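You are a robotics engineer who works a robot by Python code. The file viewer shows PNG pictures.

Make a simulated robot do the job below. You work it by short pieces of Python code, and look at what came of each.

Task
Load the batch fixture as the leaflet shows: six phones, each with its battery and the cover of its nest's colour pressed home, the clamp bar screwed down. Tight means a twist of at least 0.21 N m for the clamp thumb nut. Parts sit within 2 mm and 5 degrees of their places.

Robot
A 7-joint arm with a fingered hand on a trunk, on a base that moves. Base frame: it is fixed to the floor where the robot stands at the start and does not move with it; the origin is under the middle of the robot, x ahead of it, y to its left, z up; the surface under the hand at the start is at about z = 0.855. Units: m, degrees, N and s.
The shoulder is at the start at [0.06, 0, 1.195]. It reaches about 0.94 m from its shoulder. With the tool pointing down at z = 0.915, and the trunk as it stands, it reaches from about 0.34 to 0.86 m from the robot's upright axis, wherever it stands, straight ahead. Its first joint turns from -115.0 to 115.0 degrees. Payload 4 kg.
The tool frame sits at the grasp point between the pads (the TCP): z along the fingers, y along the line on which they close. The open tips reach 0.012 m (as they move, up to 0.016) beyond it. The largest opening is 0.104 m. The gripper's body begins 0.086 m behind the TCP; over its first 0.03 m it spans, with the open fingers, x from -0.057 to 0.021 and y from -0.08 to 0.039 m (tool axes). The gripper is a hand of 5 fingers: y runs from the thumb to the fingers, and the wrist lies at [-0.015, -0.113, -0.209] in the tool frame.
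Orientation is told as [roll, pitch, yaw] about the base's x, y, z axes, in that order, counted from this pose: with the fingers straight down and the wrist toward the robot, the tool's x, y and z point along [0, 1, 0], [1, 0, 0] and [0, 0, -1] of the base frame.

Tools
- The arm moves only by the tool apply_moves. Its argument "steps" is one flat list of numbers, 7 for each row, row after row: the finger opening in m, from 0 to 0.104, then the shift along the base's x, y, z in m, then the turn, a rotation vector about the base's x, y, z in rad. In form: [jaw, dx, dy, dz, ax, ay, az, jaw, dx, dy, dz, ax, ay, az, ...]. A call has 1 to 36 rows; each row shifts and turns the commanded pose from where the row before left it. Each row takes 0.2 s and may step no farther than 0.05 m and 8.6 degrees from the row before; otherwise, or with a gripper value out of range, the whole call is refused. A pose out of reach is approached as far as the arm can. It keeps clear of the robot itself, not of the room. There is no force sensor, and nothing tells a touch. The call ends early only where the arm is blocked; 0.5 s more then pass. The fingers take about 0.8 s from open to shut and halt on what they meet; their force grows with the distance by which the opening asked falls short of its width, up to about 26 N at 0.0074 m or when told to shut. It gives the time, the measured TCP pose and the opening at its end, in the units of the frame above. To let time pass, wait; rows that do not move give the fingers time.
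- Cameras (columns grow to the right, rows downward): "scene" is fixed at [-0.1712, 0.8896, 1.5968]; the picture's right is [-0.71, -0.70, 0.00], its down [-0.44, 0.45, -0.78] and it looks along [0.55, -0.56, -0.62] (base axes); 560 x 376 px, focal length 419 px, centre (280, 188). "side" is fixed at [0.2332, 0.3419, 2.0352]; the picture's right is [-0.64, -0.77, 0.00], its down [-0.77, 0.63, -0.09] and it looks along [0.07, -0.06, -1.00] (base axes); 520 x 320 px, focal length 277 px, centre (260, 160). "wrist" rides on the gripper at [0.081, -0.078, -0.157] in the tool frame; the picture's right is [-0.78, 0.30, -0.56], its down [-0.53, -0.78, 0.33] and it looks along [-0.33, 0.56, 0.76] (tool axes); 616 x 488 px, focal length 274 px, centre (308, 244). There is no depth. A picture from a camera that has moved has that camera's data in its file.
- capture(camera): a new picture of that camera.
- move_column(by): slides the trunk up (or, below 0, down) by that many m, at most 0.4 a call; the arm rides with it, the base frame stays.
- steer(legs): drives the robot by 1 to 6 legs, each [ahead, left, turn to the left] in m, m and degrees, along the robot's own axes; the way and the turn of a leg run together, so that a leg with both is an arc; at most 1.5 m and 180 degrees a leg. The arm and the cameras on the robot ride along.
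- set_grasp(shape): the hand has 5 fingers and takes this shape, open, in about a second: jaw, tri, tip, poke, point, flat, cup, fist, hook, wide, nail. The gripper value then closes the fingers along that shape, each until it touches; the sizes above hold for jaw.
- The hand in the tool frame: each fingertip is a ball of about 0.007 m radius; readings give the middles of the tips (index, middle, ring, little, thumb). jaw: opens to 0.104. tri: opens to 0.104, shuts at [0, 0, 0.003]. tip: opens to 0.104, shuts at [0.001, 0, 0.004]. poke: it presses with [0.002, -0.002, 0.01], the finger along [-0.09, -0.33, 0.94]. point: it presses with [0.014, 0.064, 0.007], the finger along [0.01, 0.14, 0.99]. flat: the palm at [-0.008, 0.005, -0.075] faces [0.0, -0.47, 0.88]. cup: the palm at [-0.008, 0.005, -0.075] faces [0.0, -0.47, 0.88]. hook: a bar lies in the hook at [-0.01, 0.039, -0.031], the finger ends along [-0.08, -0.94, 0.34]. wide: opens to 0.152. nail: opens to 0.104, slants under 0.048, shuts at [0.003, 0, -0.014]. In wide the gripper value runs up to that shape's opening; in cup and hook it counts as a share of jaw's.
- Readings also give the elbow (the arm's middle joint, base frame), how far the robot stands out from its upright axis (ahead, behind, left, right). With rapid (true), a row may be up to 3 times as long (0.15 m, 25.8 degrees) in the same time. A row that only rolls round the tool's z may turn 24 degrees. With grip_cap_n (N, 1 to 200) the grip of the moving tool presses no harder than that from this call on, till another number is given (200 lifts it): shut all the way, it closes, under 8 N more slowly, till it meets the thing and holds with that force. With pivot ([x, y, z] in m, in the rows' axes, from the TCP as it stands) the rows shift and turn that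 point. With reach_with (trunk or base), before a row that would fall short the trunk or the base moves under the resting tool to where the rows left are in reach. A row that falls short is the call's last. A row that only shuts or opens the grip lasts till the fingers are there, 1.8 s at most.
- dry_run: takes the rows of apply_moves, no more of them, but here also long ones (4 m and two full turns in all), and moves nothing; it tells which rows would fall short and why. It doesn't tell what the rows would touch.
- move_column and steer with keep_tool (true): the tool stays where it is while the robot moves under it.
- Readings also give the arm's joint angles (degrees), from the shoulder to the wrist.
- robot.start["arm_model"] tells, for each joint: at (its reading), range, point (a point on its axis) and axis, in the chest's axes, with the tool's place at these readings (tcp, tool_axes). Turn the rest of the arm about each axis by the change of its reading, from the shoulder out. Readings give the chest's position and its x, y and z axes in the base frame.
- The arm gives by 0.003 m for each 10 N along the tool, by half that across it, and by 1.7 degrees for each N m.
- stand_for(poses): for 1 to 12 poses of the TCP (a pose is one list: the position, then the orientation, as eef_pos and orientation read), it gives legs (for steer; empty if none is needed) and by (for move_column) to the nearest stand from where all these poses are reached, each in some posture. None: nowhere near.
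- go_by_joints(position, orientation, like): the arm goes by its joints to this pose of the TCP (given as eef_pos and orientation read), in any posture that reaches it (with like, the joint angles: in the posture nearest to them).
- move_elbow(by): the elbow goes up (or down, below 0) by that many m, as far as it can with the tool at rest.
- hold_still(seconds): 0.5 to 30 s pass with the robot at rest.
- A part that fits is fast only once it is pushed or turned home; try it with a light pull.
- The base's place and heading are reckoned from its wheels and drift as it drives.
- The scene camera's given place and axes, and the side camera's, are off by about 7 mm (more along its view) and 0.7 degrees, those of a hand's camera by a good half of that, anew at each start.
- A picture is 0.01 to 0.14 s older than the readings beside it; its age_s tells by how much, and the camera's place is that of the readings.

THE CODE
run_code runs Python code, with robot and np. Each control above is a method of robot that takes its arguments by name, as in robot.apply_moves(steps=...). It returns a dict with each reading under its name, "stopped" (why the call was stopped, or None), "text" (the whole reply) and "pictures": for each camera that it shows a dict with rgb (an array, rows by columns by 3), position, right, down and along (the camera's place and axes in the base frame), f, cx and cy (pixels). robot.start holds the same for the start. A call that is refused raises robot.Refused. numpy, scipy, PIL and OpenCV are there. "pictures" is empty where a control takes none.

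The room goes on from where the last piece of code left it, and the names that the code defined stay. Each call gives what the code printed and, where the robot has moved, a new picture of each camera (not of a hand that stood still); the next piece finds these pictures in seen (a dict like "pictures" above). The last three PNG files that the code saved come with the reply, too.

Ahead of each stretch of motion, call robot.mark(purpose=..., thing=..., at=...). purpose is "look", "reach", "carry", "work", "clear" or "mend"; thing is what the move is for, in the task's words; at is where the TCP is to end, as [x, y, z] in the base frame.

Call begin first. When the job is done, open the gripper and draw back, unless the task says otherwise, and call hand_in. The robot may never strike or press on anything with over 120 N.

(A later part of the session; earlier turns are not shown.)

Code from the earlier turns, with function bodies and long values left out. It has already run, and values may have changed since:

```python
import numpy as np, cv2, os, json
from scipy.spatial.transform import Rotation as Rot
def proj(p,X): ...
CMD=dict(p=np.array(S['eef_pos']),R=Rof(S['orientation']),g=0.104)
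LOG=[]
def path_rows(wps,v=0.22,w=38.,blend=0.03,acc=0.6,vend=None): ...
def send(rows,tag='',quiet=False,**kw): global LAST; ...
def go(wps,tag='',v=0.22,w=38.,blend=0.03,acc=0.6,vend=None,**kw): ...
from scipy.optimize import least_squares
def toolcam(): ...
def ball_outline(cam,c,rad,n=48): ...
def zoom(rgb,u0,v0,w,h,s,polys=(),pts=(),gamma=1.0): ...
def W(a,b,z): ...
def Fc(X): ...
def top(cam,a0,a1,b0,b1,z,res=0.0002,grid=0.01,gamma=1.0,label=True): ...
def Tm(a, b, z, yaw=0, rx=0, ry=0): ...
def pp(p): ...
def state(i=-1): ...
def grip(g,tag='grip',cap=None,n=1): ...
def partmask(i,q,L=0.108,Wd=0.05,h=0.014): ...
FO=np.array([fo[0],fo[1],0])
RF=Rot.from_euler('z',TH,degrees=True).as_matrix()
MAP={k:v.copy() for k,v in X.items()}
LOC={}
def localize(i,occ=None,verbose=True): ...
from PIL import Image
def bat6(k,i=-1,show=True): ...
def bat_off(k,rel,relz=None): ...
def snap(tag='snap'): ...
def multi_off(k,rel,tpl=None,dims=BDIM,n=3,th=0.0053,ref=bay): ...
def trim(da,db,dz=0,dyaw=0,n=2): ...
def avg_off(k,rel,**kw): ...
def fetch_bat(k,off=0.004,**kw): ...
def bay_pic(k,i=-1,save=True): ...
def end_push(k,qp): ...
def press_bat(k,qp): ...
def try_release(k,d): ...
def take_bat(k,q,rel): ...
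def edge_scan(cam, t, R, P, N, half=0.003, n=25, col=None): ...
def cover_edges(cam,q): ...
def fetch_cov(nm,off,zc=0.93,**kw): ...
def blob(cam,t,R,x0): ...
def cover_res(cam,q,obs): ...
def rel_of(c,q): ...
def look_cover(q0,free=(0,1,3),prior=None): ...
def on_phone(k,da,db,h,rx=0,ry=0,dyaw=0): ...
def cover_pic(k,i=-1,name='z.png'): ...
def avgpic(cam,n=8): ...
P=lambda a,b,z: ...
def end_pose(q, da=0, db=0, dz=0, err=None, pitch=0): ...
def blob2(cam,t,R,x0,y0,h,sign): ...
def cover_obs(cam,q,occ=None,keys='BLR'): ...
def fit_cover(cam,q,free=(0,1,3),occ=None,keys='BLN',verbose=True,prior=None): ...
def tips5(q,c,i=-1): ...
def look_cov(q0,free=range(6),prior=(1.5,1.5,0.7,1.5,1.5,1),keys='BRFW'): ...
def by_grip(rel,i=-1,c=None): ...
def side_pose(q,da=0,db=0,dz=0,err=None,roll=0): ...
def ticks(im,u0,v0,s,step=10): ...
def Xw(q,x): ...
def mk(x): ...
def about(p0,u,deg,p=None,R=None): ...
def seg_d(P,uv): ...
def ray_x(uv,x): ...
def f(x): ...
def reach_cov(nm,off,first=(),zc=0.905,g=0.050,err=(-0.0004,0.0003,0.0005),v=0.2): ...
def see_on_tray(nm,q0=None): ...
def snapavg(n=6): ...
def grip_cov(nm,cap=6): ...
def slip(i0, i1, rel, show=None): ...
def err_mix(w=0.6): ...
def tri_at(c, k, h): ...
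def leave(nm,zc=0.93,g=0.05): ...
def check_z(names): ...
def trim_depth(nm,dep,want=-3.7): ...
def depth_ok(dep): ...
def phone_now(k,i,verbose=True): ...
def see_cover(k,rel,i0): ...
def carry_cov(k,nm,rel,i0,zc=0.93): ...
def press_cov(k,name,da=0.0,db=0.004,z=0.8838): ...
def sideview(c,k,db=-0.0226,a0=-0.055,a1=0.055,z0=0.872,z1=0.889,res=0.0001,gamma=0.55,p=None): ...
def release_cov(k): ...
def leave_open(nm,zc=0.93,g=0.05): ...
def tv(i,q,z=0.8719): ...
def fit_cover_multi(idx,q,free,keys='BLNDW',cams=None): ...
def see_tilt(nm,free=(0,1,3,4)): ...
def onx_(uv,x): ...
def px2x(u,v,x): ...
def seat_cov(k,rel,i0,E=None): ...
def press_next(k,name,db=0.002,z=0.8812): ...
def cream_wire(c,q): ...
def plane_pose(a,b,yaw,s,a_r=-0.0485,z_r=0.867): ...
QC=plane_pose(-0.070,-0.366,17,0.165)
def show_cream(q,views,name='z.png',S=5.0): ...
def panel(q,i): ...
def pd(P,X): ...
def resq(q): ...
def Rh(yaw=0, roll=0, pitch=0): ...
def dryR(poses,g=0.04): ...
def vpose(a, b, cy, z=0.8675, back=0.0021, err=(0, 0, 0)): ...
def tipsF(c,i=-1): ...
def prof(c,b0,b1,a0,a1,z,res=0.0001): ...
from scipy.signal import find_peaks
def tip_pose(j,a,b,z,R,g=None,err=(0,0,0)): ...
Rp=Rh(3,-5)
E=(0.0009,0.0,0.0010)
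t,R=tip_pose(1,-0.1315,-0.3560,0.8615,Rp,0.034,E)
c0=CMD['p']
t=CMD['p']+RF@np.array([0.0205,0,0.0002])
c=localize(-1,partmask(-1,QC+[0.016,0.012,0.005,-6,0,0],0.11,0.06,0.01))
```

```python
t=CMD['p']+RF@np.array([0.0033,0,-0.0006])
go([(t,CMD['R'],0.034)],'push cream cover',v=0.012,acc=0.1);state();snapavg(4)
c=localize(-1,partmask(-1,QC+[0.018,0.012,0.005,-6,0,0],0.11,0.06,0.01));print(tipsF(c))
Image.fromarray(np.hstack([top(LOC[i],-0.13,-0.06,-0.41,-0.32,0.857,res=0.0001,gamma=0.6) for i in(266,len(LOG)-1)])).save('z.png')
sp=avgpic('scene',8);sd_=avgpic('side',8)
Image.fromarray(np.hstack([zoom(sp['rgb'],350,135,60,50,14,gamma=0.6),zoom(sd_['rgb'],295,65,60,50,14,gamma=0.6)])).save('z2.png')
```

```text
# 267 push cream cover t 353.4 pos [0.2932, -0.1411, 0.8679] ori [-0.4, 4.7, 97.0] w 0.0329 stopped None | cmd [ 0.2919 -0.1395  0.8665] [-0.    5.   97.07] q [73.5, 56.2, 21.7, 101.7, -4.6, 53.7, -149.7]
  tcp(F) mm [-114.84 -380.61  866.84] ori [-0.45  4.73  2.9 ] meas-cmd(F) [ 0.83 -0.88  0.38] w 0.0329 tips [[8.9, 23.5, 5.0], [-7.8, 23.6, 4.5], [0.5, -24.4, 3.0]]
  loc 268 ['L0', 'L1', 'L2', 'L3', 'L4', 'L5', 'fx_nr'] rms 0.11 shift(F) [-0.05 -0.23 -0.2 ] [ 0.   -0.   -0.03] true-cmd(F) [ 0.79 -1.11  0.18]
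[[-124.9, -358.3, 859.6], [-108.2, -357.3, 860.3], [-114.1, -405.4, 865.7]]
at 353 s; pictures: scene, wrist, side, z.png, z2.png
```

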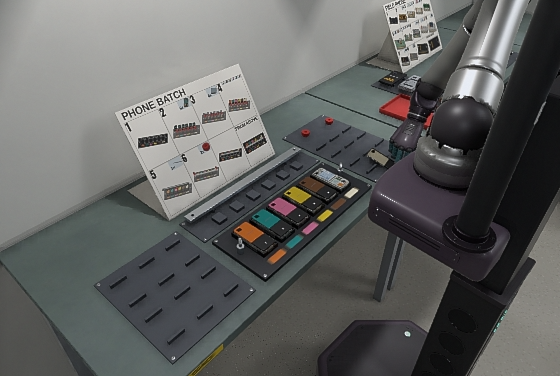

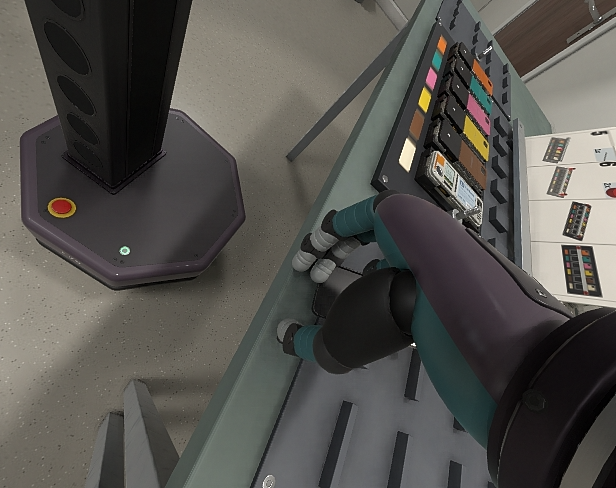

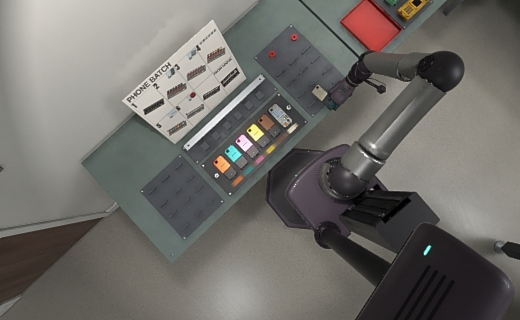

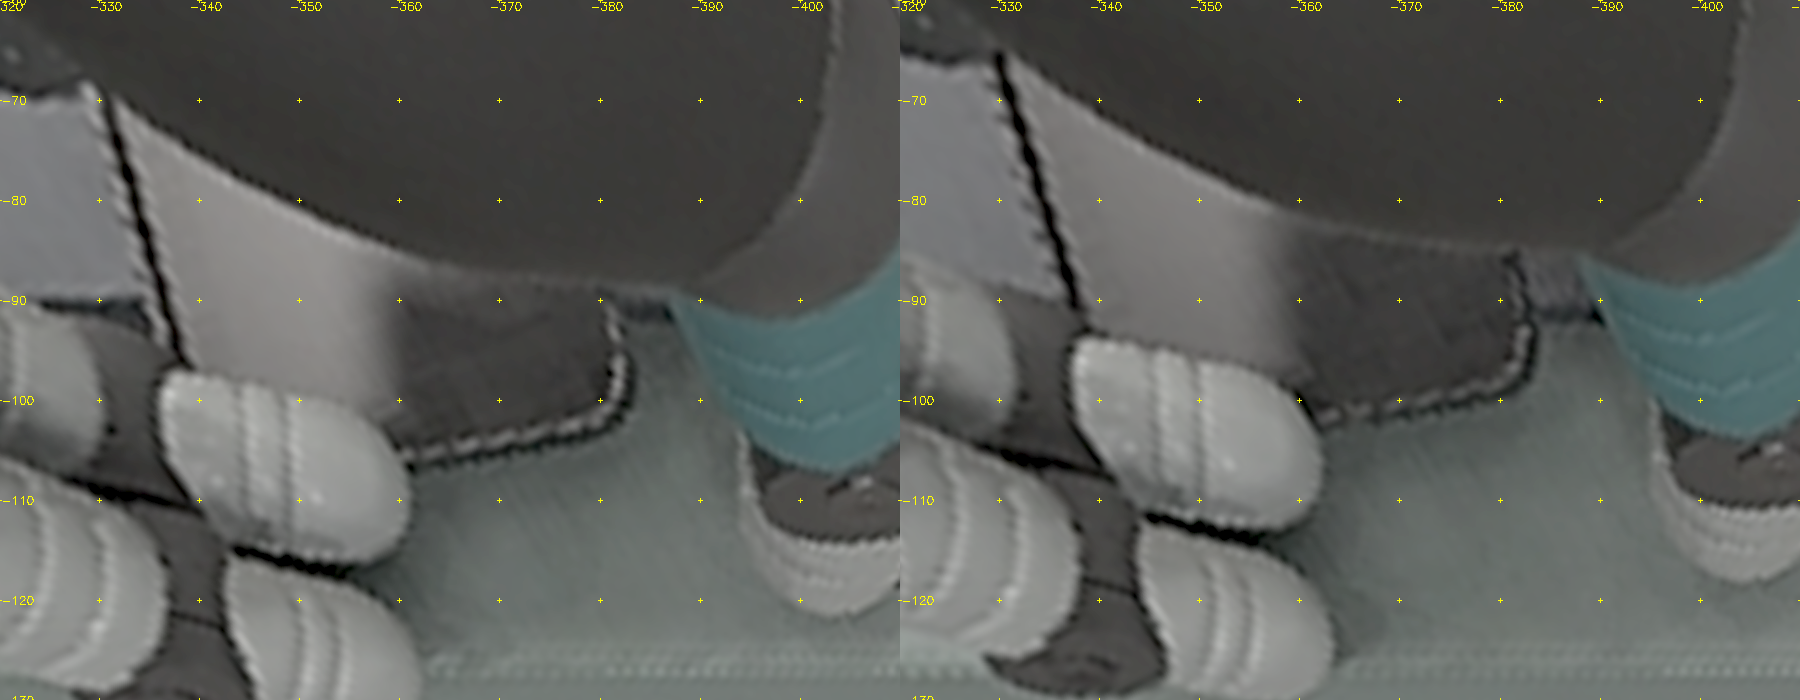

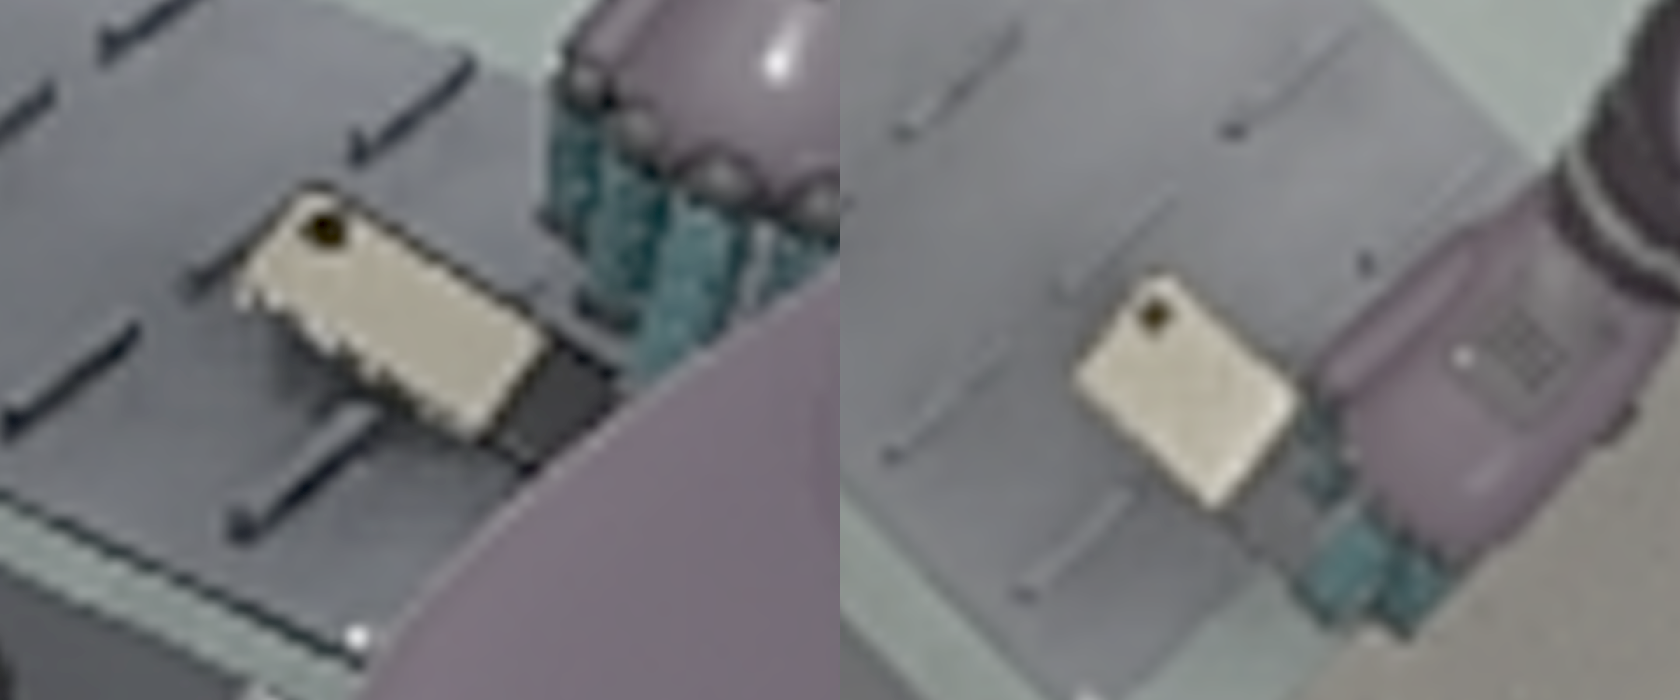

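```python
Rq=Rh(0,-56,-13);g=0.030;E=(0.0005,-0.0006,0.0005)
t,R=tip_pose(0,-0.027,-0.309,0.8658,Rq,g,E)
print((Fc(t)*1e3).round(1),[(Fc(t+R@np.array(x)*1e-3)*1e3).round(1).tolist() for x in([8.7,21.8,4.1],[-8.3,21.8,4.3],[0,-21.8,3],[9,29,-13],[9,39,-33],[9,30,-80],[-42,25,-80],[81,-78,-157],[-15,-113,-209])])
robot.mark(purpose='mend',thing='cream cover: reach under its long edge',at=list(t))
c0=CMD['p'];bk=RF@np.array([-0.002,0,0])
wps=[(c0+bk+[0,0,0.012],CMD['R'],0.034),(W(-0.100,-0.365,0.905),Rh(2,-16,-3),0.032),(t+RF@np.array([-0.004,-0.002,0.028]),R,g),(t+[0,0,0.012],R,g),(t,R,g)]
rows=path_rows(wps,v=0.12,w=34,blend=0.012,acc=0.25,vend=0.08);print(len(rows),robot.dry_run(steps=[float(x) for r_ in rows for x in r_])['text'][:300])
# fingertips along the way
p,Rr=CMD['p'].copy(),CMD['R'].copy()
for r_ in rows:
    p=p+r_[1:4];Rr=Rot.from_rotvec(r_[4:7]).as_matrix()@Rr;print([(Fc(p+Rr@np.array(x)*1e-3)*1e3).round(0).tolist() for x in([8.7,22.5,4.1],[-8.3,22.5,4.3],[0,-22.5,3])])
```

```text
[ -23.6 -317.2  887.1] [[-27.5, -308.4, 865.3], [-10.9, -308.6, 869.0], [-27.3, -331.9, 903.1], [-28.6, -290.2, 868.7], [-29.3, -268.0, 871.6], [-36.8, -234.1, 904.4], [11.9, -236.9, 919.9], [-136.8, -230.6, 1017.4], [-56.4, -207.1, 1095.6]]
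15 every row is in reach
fingertips at the last pose, as now bent (base frame): [[0.376, -0.062, 0.864], [0.392, -0.061, 0.868], [0.393, -0.029, 0.929], [0.402, -0.023, 0.936], [0.377, -0.088, 0.906]]
[[-126.0, -358.0, 866.0], [-109.0, -357.0, 865.0], [-115.0, -402.0, 871.0]]
[[-124.0, -356.0, 876.0], [-107.0, -355.0, 876.0], [-113.0, -400.0, 883.0]]
[[-114.0, -348.0, 888.0], [-97.0, -348.0, 889.0], [-104.0, -392.0, 900.0]]
[[-103.0, -342.0, 894.0], [-86.0, -341.0, 895.0], [-94.0, -384.0, 910.0]]
[[-91.0, -336.0, 893.0], [-74.0, -336.0, 895.0], [-83.0, -376.0, 914.0]]
[[-79.0, -330.0, 893.0], [-62.0, -330.0, 895.0], [-73.0, -368.0, 918.0]]
[[-67.0, -325.0, 892.0], [-50.0, -325.0, 895.0], [-62.0, -360.0, 922.0]]
[[-55.0, -320.0, 892.0], [-38.0, -320.0, 895.0], [-52.0, -352.0, 925.0]]
[[-45.0, -316.0, 892.0], [-28.0, -316.0, 896.0], [-43.0, -344.0, 928.0]]
[[-36.0, -312.0, 893.0], [-20.0, -312.0, 896.0], [-36.0, -338.0, 930.0]]
[[-31.0, -310.0, 888.0], [-14.0, -310.0, 892.0], [-31.0, -334.0, 927.0]]
[[-28.0, -308.0, 879.0], [-11.0, -309.0, 883.0], [-28.0, -333.0, 918.0]]
[[-27.0, -308.0, 871.0], [-11.0, -308.0, 875.0], [-27.0, -332.0, 910.0]]
[[-27.0, -308.0, 867.0], [-11.0, -308.0, 870.0], [-27.0, -332.0, 905.0]]
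[[-27.0, -308.0, 865.0], [-11.0, -308.0, 868.0], [-27.0, -332.0, 904.0]]
at 353 s; pictures: scene, wrist, side
```

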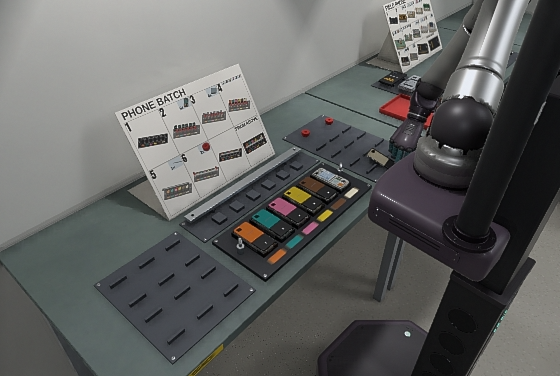

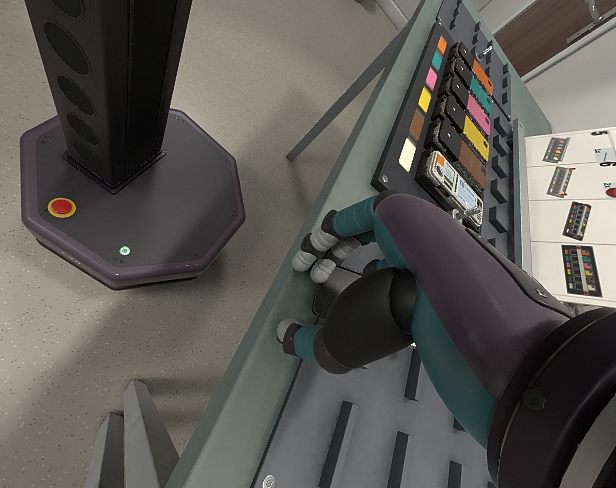

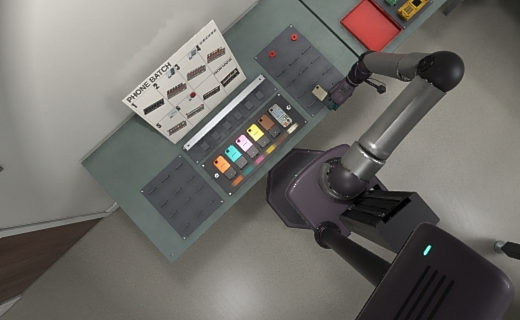

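```python
r=send(rows,'beside cream cover');state();snapavg(5)
QC=plane_pose(-0.053,-0.3515,11,0.24,a_r=-0.0478)
c=localize(-1,partmask(-1,QC+[0,0,0.005,0,0,0],0.11,0.052,0.01));print(tipsF(c))
show_cream(QC,(len(LOG)-1,),name='z.png')
```

```text
# 269 beside cream cover t 357.5 pos [0.3796, -0.0715, 0.8879] ori [-22.5, 53.8, 76.0] w 0.0291 stopped None | cmd [ 0.3793 -0.0706  0.8871] [-22.43  53.88  75.62] q [0.1, 46.3, -19.3, 131.2, 3.7, -13.5, -107.4]
  tcp(F) mm [ -23.18 -317.3   886.86] ori [-22.43  53.8  -18.11] meas-cmd(F) [ 0.43 -0.11 -0.24] w 0.0291 tips [[9.3, 21.3, 3.5], [-9.3, 21.6, 4.0], [0.2, -23.3, 3.7]]
  loc 270 ['cv_nl', 'cv_nr', 'fx_nr'] rms 0.10 shift(F) [ 0.2  -1.76  1.38] [-0.02  0.   -0.06] true-cmd(F) [ 0.63 -1.87  1.15]
[[-27.7, -310.1, 867.1], [-9.4, -310.2, 870.7], [-27.0, -335.2, 905.0]]
at 357 s; pictures: scene, wrist, side, z.png
```

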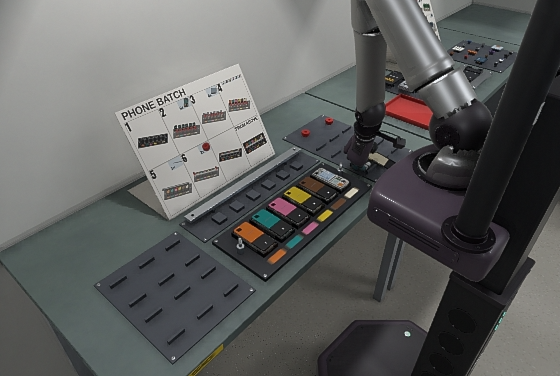

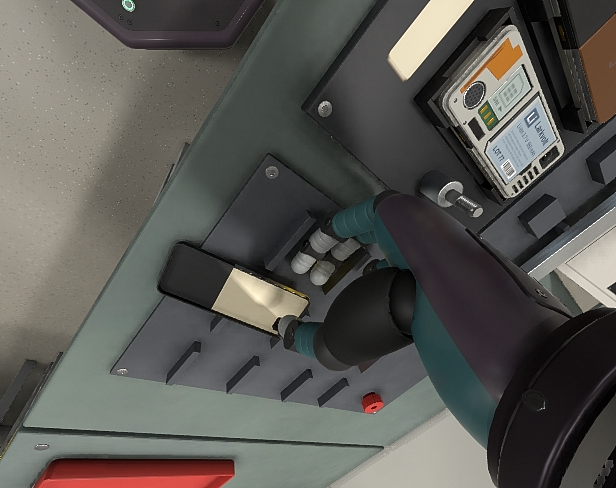

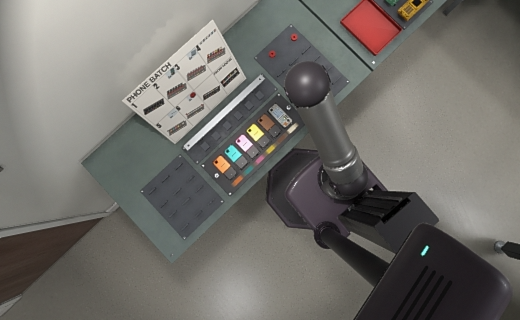

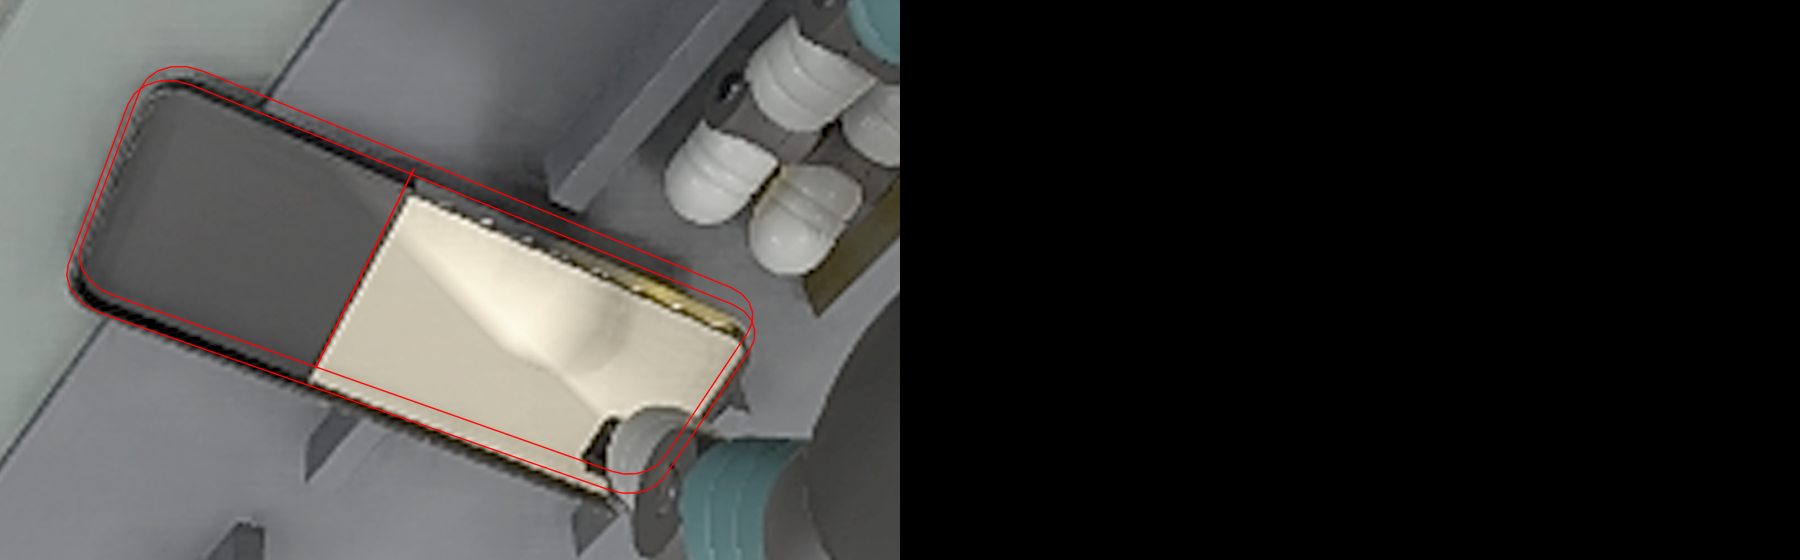

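```python
i=len(LOG)-1;u0,s=panel(QC,i)
OB=[(i,0,np.array([(185,77),(415,176),(560,235),(700,297)])/s+u0),(i,1,np.array([(110,316),(313,388),(450,440),(600,497),(735,372),(88,212)])/s+u0),(i,2,np.array([(410,196),(311,377)])/s+u0)]
sol=least_squares(lambda x:resq(plane_pose(x[0],x[1],x[2],0.24,a_r=-0.0478)),[-0.053,-0.354,9],x_scale=[1e-3,1e-3,1]);QC=plane_pose(*sol.x,0.24,a_r=-0.0478);print(pp(QC),sol.fun.round(1))
tq,Rq_=Tm(*QC)
for x in (20,28,36,44): print(x,(Fc(tq+Rq_@[x*1e-3,0.0226,0])*1e3).round(1))
tips5(QC,c)
c0=CMD['p'];dv=lambda a,b,z:RF@np.array([a,b,z])*1e-3
tgt=c0+dv(0,-23,-2.2)
robot.mark(purpose='mend',thing='cream cover: fingers under its long edge',at=list(tgt))
go([(c0+dv(0,-6,-2.2),CMD['R'],0.03),(tgt,CMD['R'],0.03)],'under cream cover',v=0.025,blend=0.003,acc=0.1);state();snapavg(5)
c=localize(-1,partmask(-1,QC+[0,0,0.005,0,0,0],0.11,0.052,0.01));print(tipsF(c));tips5(QC,c)
show_cream(QC,(len(LOG)-1,),name='z.png')
```

```text
a -52.28 b -353.46 z 865.92 yaw 9.42 rx -2.19 ry -13.32 [-0.7 -1.5 -0.7 -1.  -1.1 -1.7 -1.4 -1.  -0.9  0.4  0.6  0.6]
20 [ -36.6 -328.   869.7]
28 [ -28.9 -326.7  871.5]
36 [ -21.2 -325.4  873.4]
44 [ -13.5 -324.1  875.2]
  tips in part frame [[30.8, 39.0, -4.7], [49.1, 35.9, -5.3], [70.0, 66.4, 51.2], [82.0, 68.5, 55.4], [36.2, 12.7, 32.1]]
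# 271 under cream cover t 359.1 pos [0.3826, -0.0933, 0.8864] ori [-22.4, 53.7, 75.9] w 0.0288 stopped None | cmd [ 0.381  -0.0936  0.8849] [-22.43  53.88  75.62] q [6.6, 46.4, -17.2, 129.5, 2.3, -13.4, -111.1]
  tcp(F) mm [ -22.45 -339.53  885.48] ori [-22.42  53.71 -18.17] meas-cmd(F) [1.16 0.66 0.58] w 0.0288 tips [[9.3, 21.3, 3.5], [-8.7, 21.0, 3.0], [0.2, -23.3, 3.7]]
  loc 272 ['cv_nl', 'cv_nr', 'fx_nr'] rms 0.09 shift(F) [-0.49 -1.79  0.66] [-0.05  0.   -0.01] true-cmd(F) [ 0.66 -1.13  1.24]
[[-27.6, -332.3, 865.0], [-10.2, -332.0, 869.5], [-27.0, -357.5, 902.9]]
  tips in part frame [[26.8, 17.1, -6.7], [44.7, 14.6, -6.3], [66.0, 44.4, 49.2], [78.0, 46.6, 53.4], [32.2, -9.2, 30.0]]
at 359 s; pictures: scene, wrist, side, z.png
```

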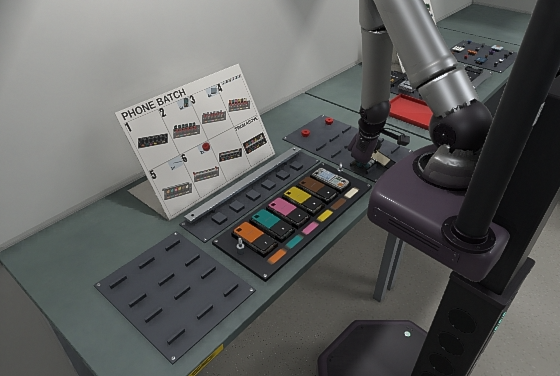

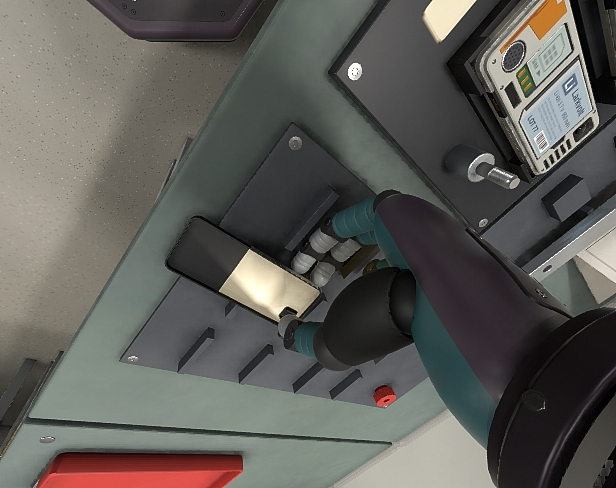

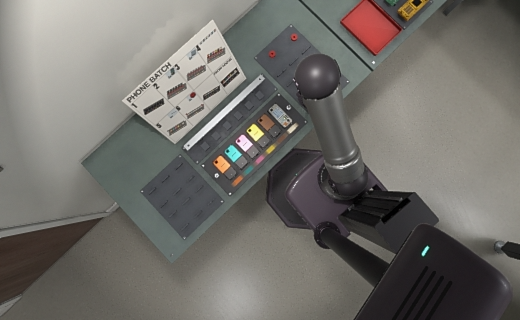

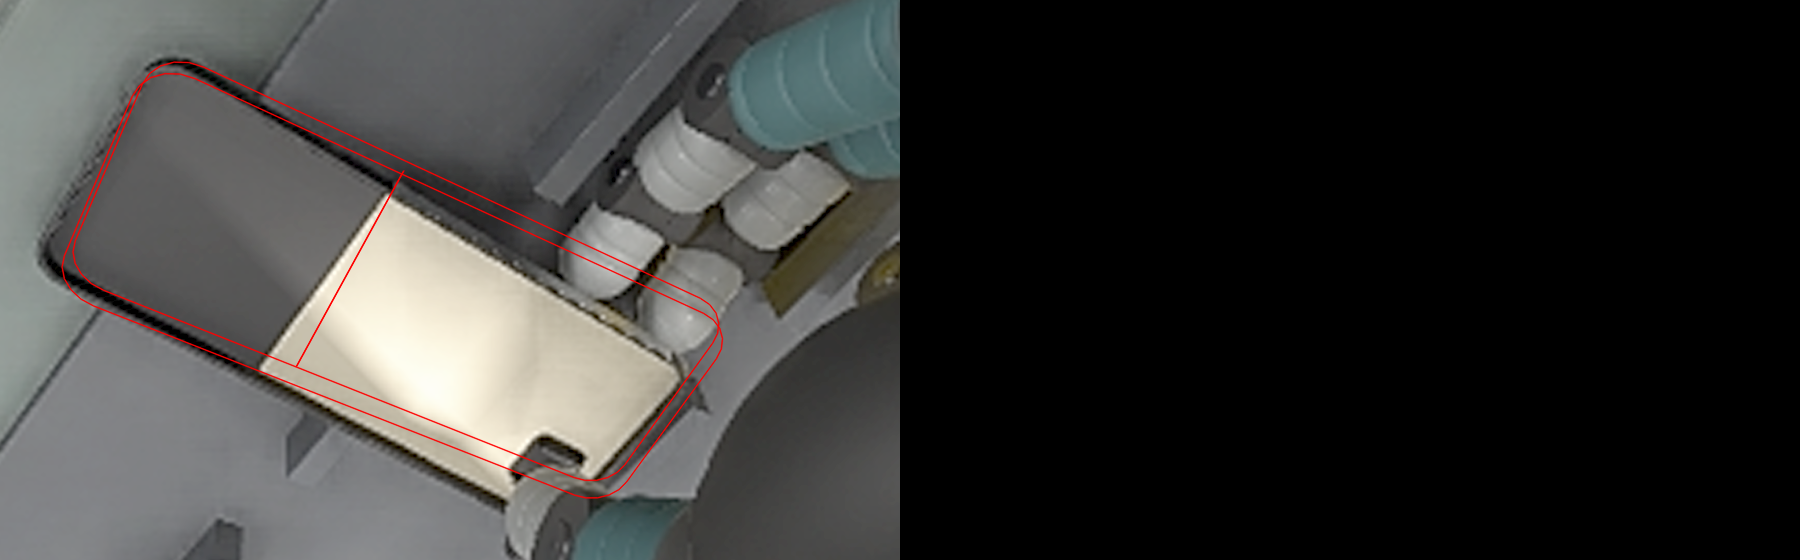

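```python
i=len(LOG)-1;u0,s=panel(QC,i)
OB=[(i,0,np.array([(185,62),(400,178),(520,258),(650,337)])/s+u0),(i,1,np.array([(60,283),(255,378),(400,452),(500,503),(655,432),(75,175)])/s+u0),(i,2,np.array([(389,194),(259,368)])/s+u0)]
sol=least_squares(lambda x:resq(plane_pose(x[0],x[1],x[2],0.24,a_r=-0.0478)),[-0.054,-0.357,2],x_scale=[1e-3,1e-3,1]);Q2=plane_pose(*sol.x,0.24,a_r=-0.0478);print(pp(Q2),sol.fun.round(1));tips5(Q2,c)
sol=least_squares(resq,Q2,x_scale=[1e-3]*3+[1]*3);Q3=sol.x;print(pp(Q3),sol.fun.round(1));tips5(Q3,c)
polys=cream_wire(c,Q2);tc=toolcam()
balls=[ball_outline(tc,LOG[i]['tips'][j],0.007) for j in(0,1)]
A=zoom(c['rgb'],245,225,100,100,9,gamma=0.55);B_=zoom(c['rgb'],245,225,100,100,9,polys=polys+balls,gamma=0.55)
Image.fromarray(np.hstack([A,B_])).save('z.png')
sp=avgpic('scene',8);sd_=avgpic('side',8)
Image.fromarray(np.hstack([zoom(sp['rgb'],345,135,60,50,14,gamma=0.6),zoom(sd_['rgb'],290,70,60,50,14,gamma=0.6)])).save('z2.png')
```

```text
a -54.16 b -358.36 z 865.47 yaw 2.08 rx -0.49 ry -13.49 [-1.3  0.2 -1.4 -1.5 -0.4 -1.5 -1.5 -1.5  1.   0.8 -0.2 -0.4]
  tips in part frame [[26.6, 25.2, -6.7], [44.6, 24.8, -6.3], [62.1, 57.1, 49.2], [73.7, 60.7, 53.4], [35.2, -0.3, 30.0]]
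a -54.86 b -357.64 z 866.62 yaw 2.28 rx 3.70 ry -13.29 [-0.4  1.4 -0.4 -0.8  0.1 -0.7 -0.5 -0.4  0.3  0.  -0.4  1.3]
  tips in part frame [[27.1, 23.7, -9.7], [45.1, 23.3, -9.2], [62.5, 59.6, 43.8], [74.1, 63.4, 47.8], [35.5, 0.9, 28.9]]
at 359 s; pictures: z.png, z2.png
```

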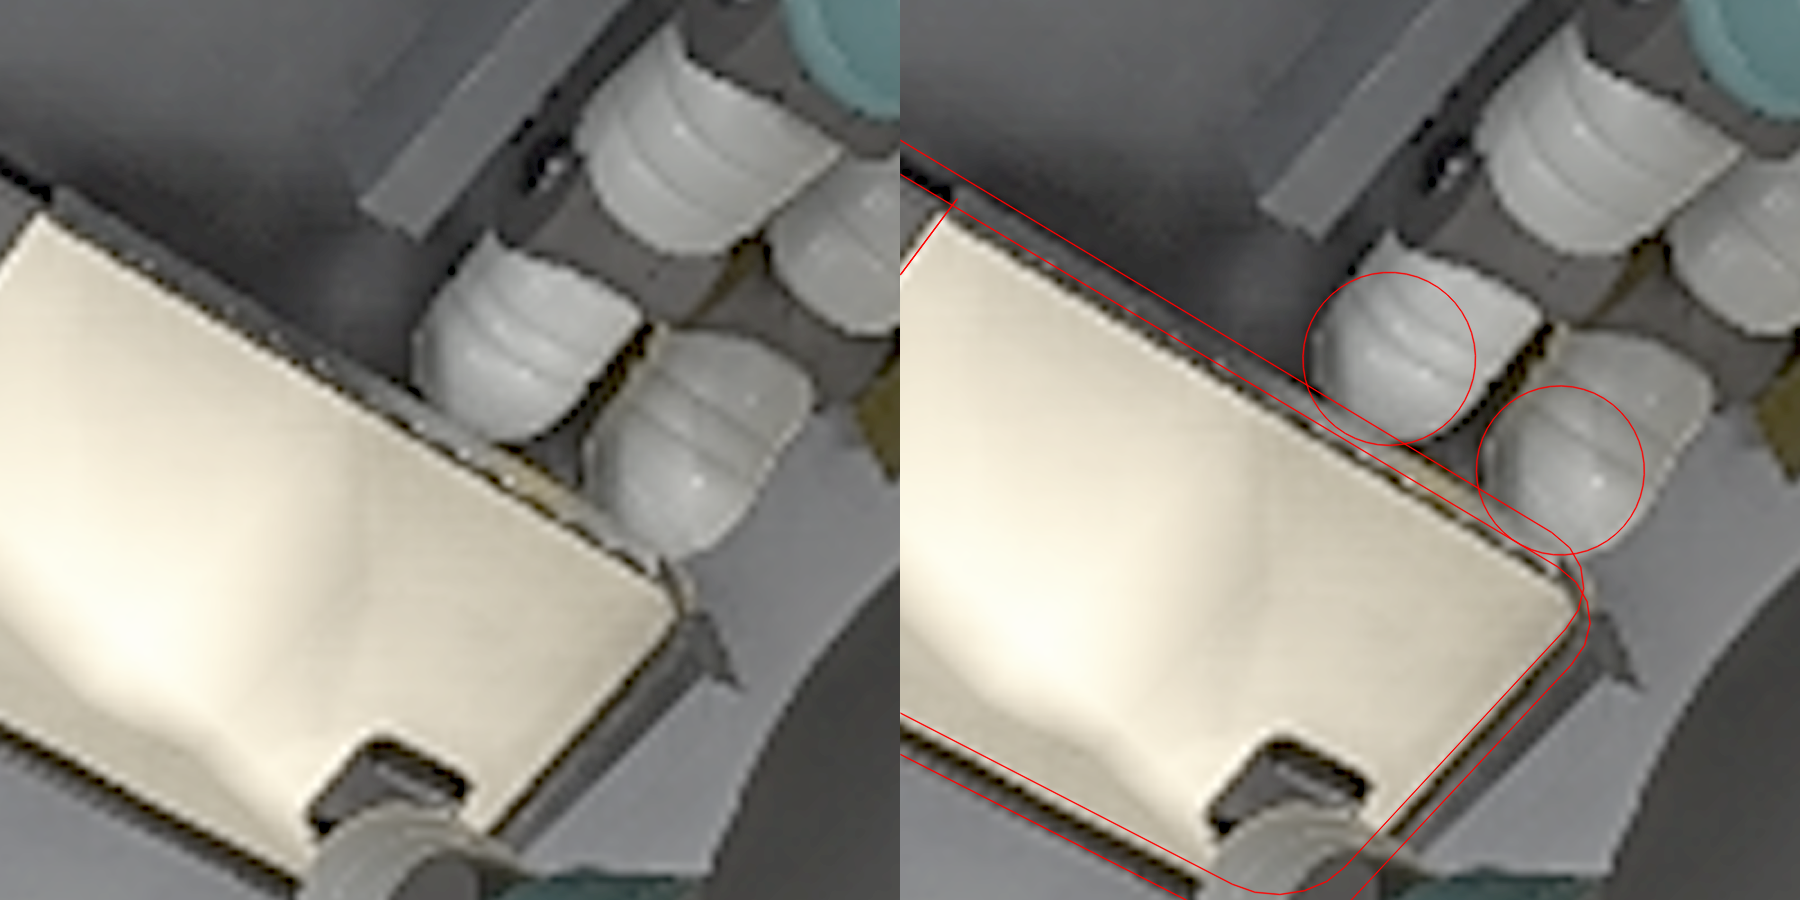

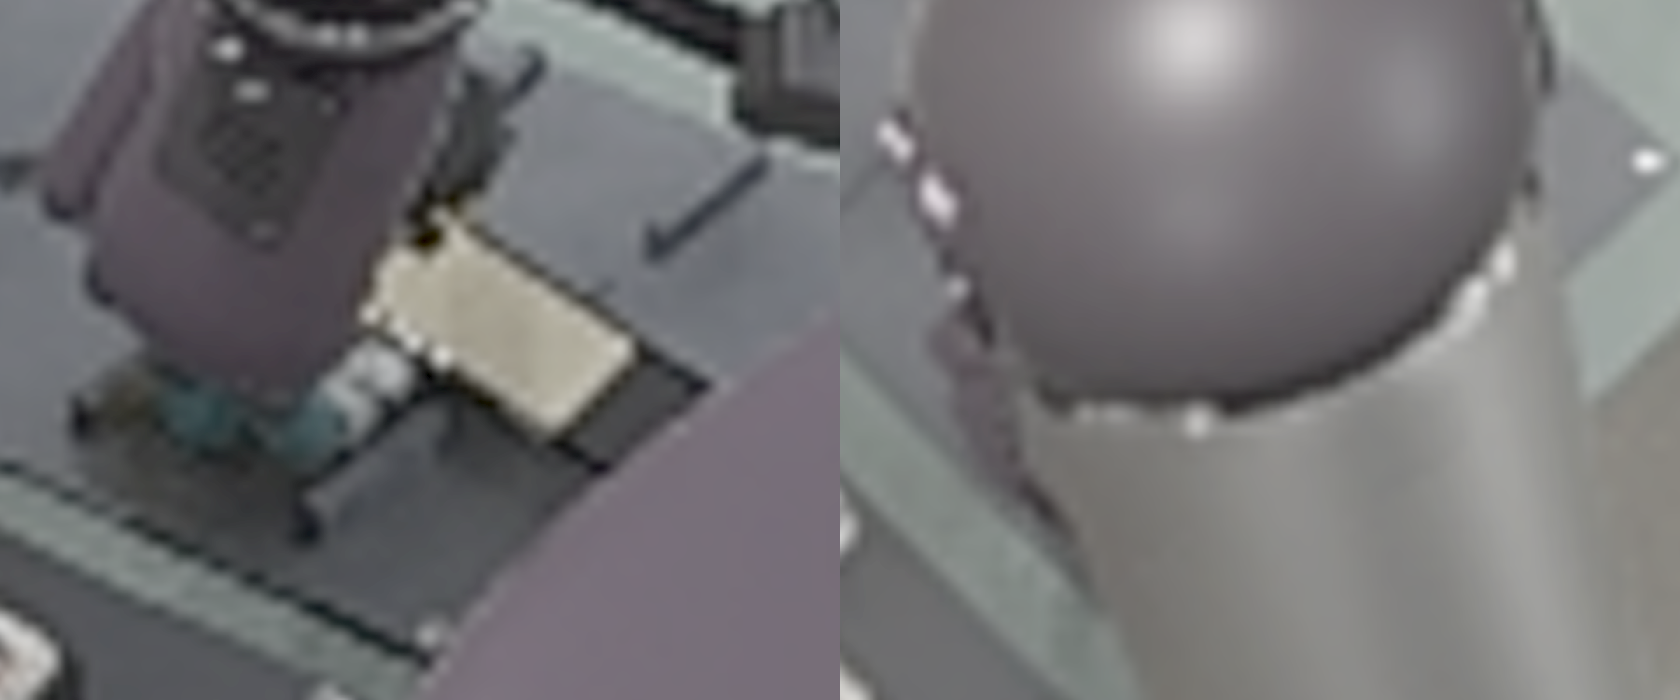

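```python
QC=Q2
robot.mark(purpose='mend',thing='cream cover: pinch its long edge',at=list(CMD['p']))
grip(0.0,'pinch cream cover',cap=6);snapavg(5)
c=localize(-1,partmask(-1,QC+[0,0,0.012,0,10,0],0.11,0.06,0.02));print(tipsF(c))
Image.fromarray(zoom(c['rgb'],150,195,220,170,7,gamma=0.55)).save('z.png')
```

```text
# 273 pinch cream cover t 360.8 pos [0.3811, -0.0938, 0.8841] ori [-22.4, 53.8, 75.9] w 0.0 stopped None | cmd [ 0.381  -0.0936  0.8849] [-22.43  53.88  75.62] q [6.4, 46.6, -17.5, 129.4, 2.4, -13.5, -111.1]
  tcp(F) mm [ -23.43 -340.31  884.15] ori [-22.49  53.77 -18.2 ] meas-cmd(F) [ 0.17 -0.12 -0.75] w 0.0 tips [[8.2, 2.2, 3.6], [-9.3, 5.0, 2.5], [0.0, -4.4, 1.7]]
  loc 274 ['cv_nl', 'cv_nr', 'fx_nr'] rms 0.17 shift(F) [ 0.31 -1.81  1.57] [-0.06  0.   -0.04] true-cmd(F) [ 0.53 -1.94  0.82]
[[-30.2, -343.9, 880.1], [-12.8, -341.4, 882.4], [-23.7, -346.0, 888.3]]
at 361 s; pictures: scene, wrist, side, z.png
```

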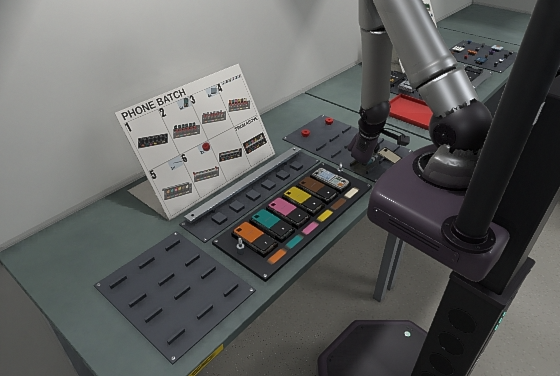

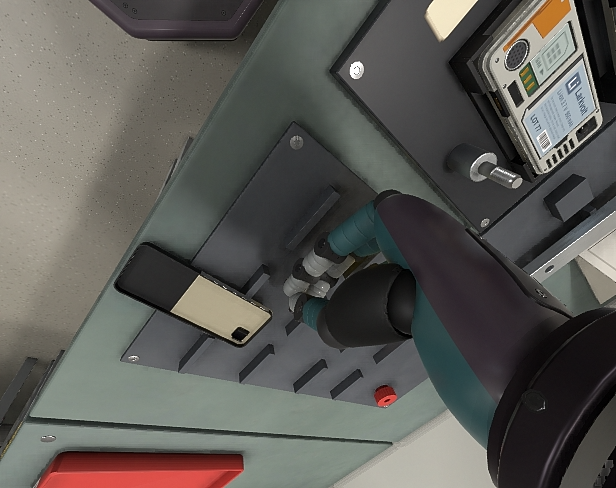

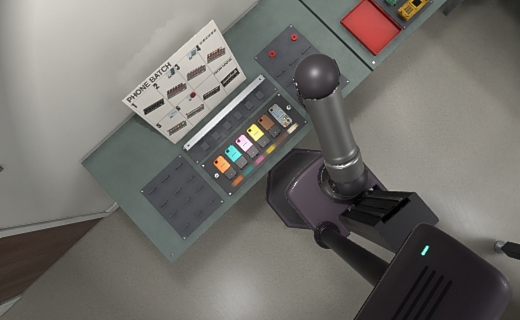

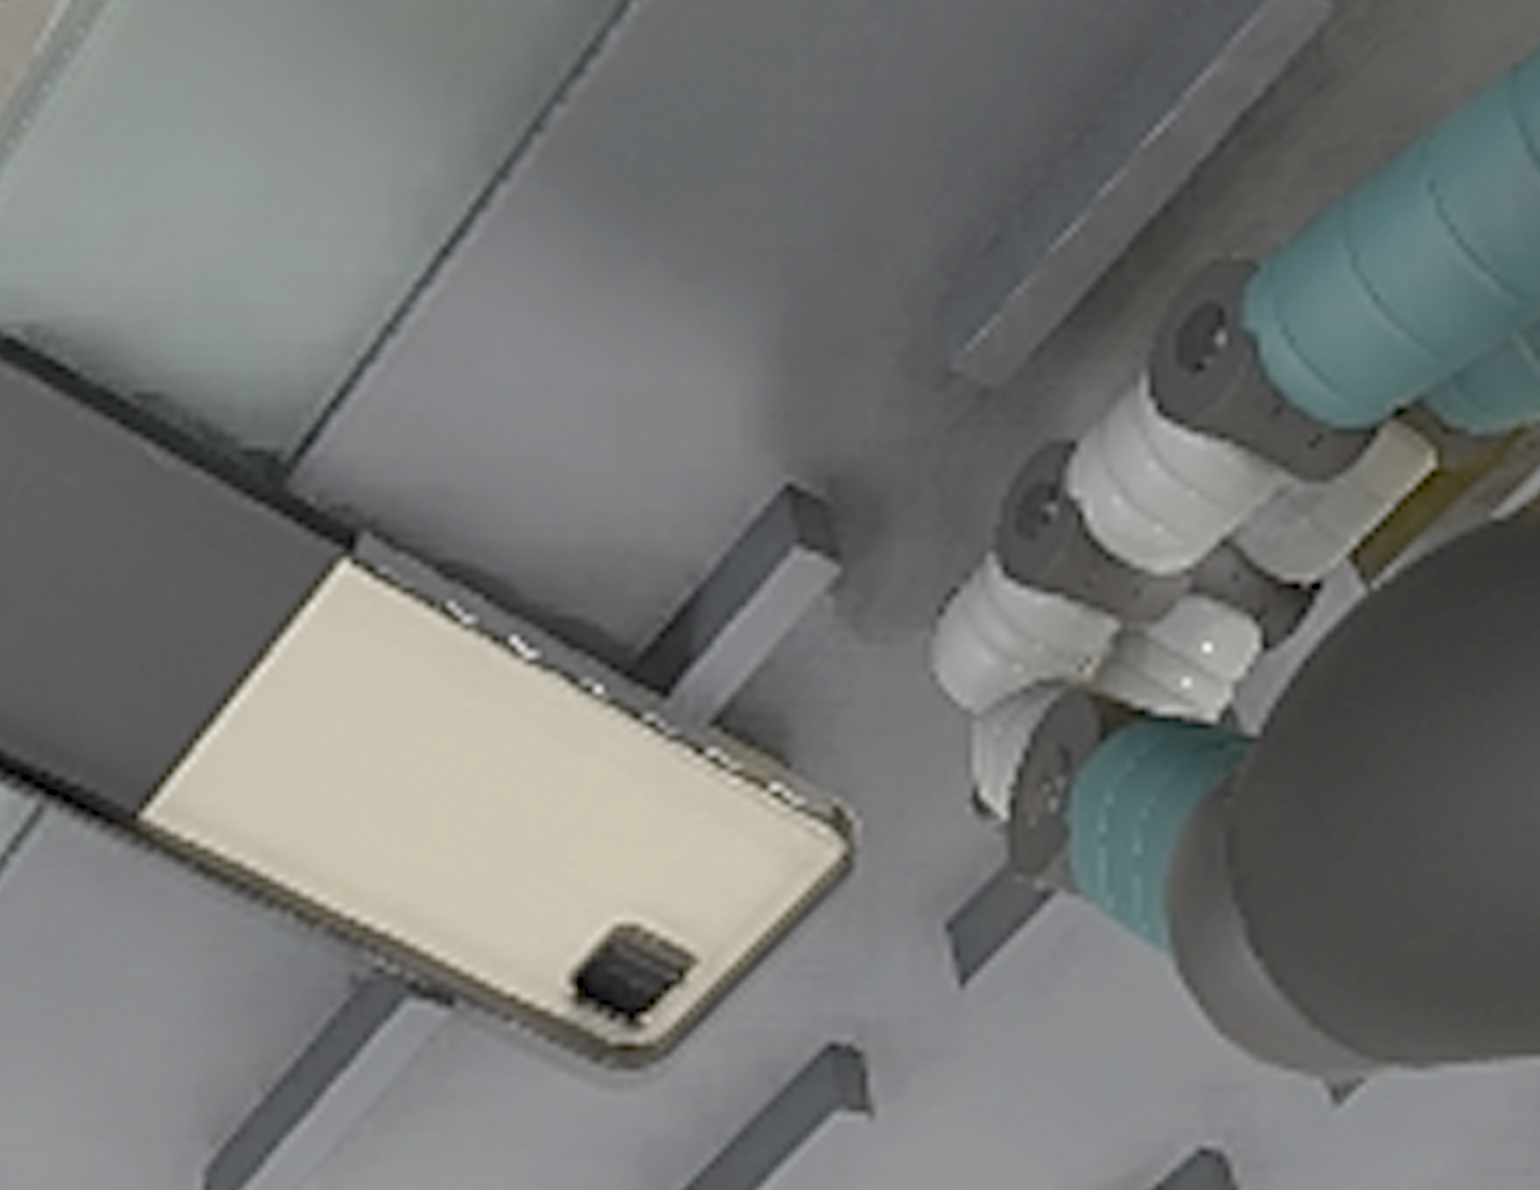

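```python
i=len(LOG)-1
Image.fromarray(np.hstack([top(c,-0.15,0.0,-0.46,-0.34,z_,res=0.00015,gamma=0.6) for z_ in(0.857,0.870)])).save('z.png')
QC=plane_pose(-0.074,-0.405,2,0.19,a_r=-0.0478);show_cream(QC,(i,),name='z2.png')
```

```text
at 361 s; pictures: z.png, z2.png
```

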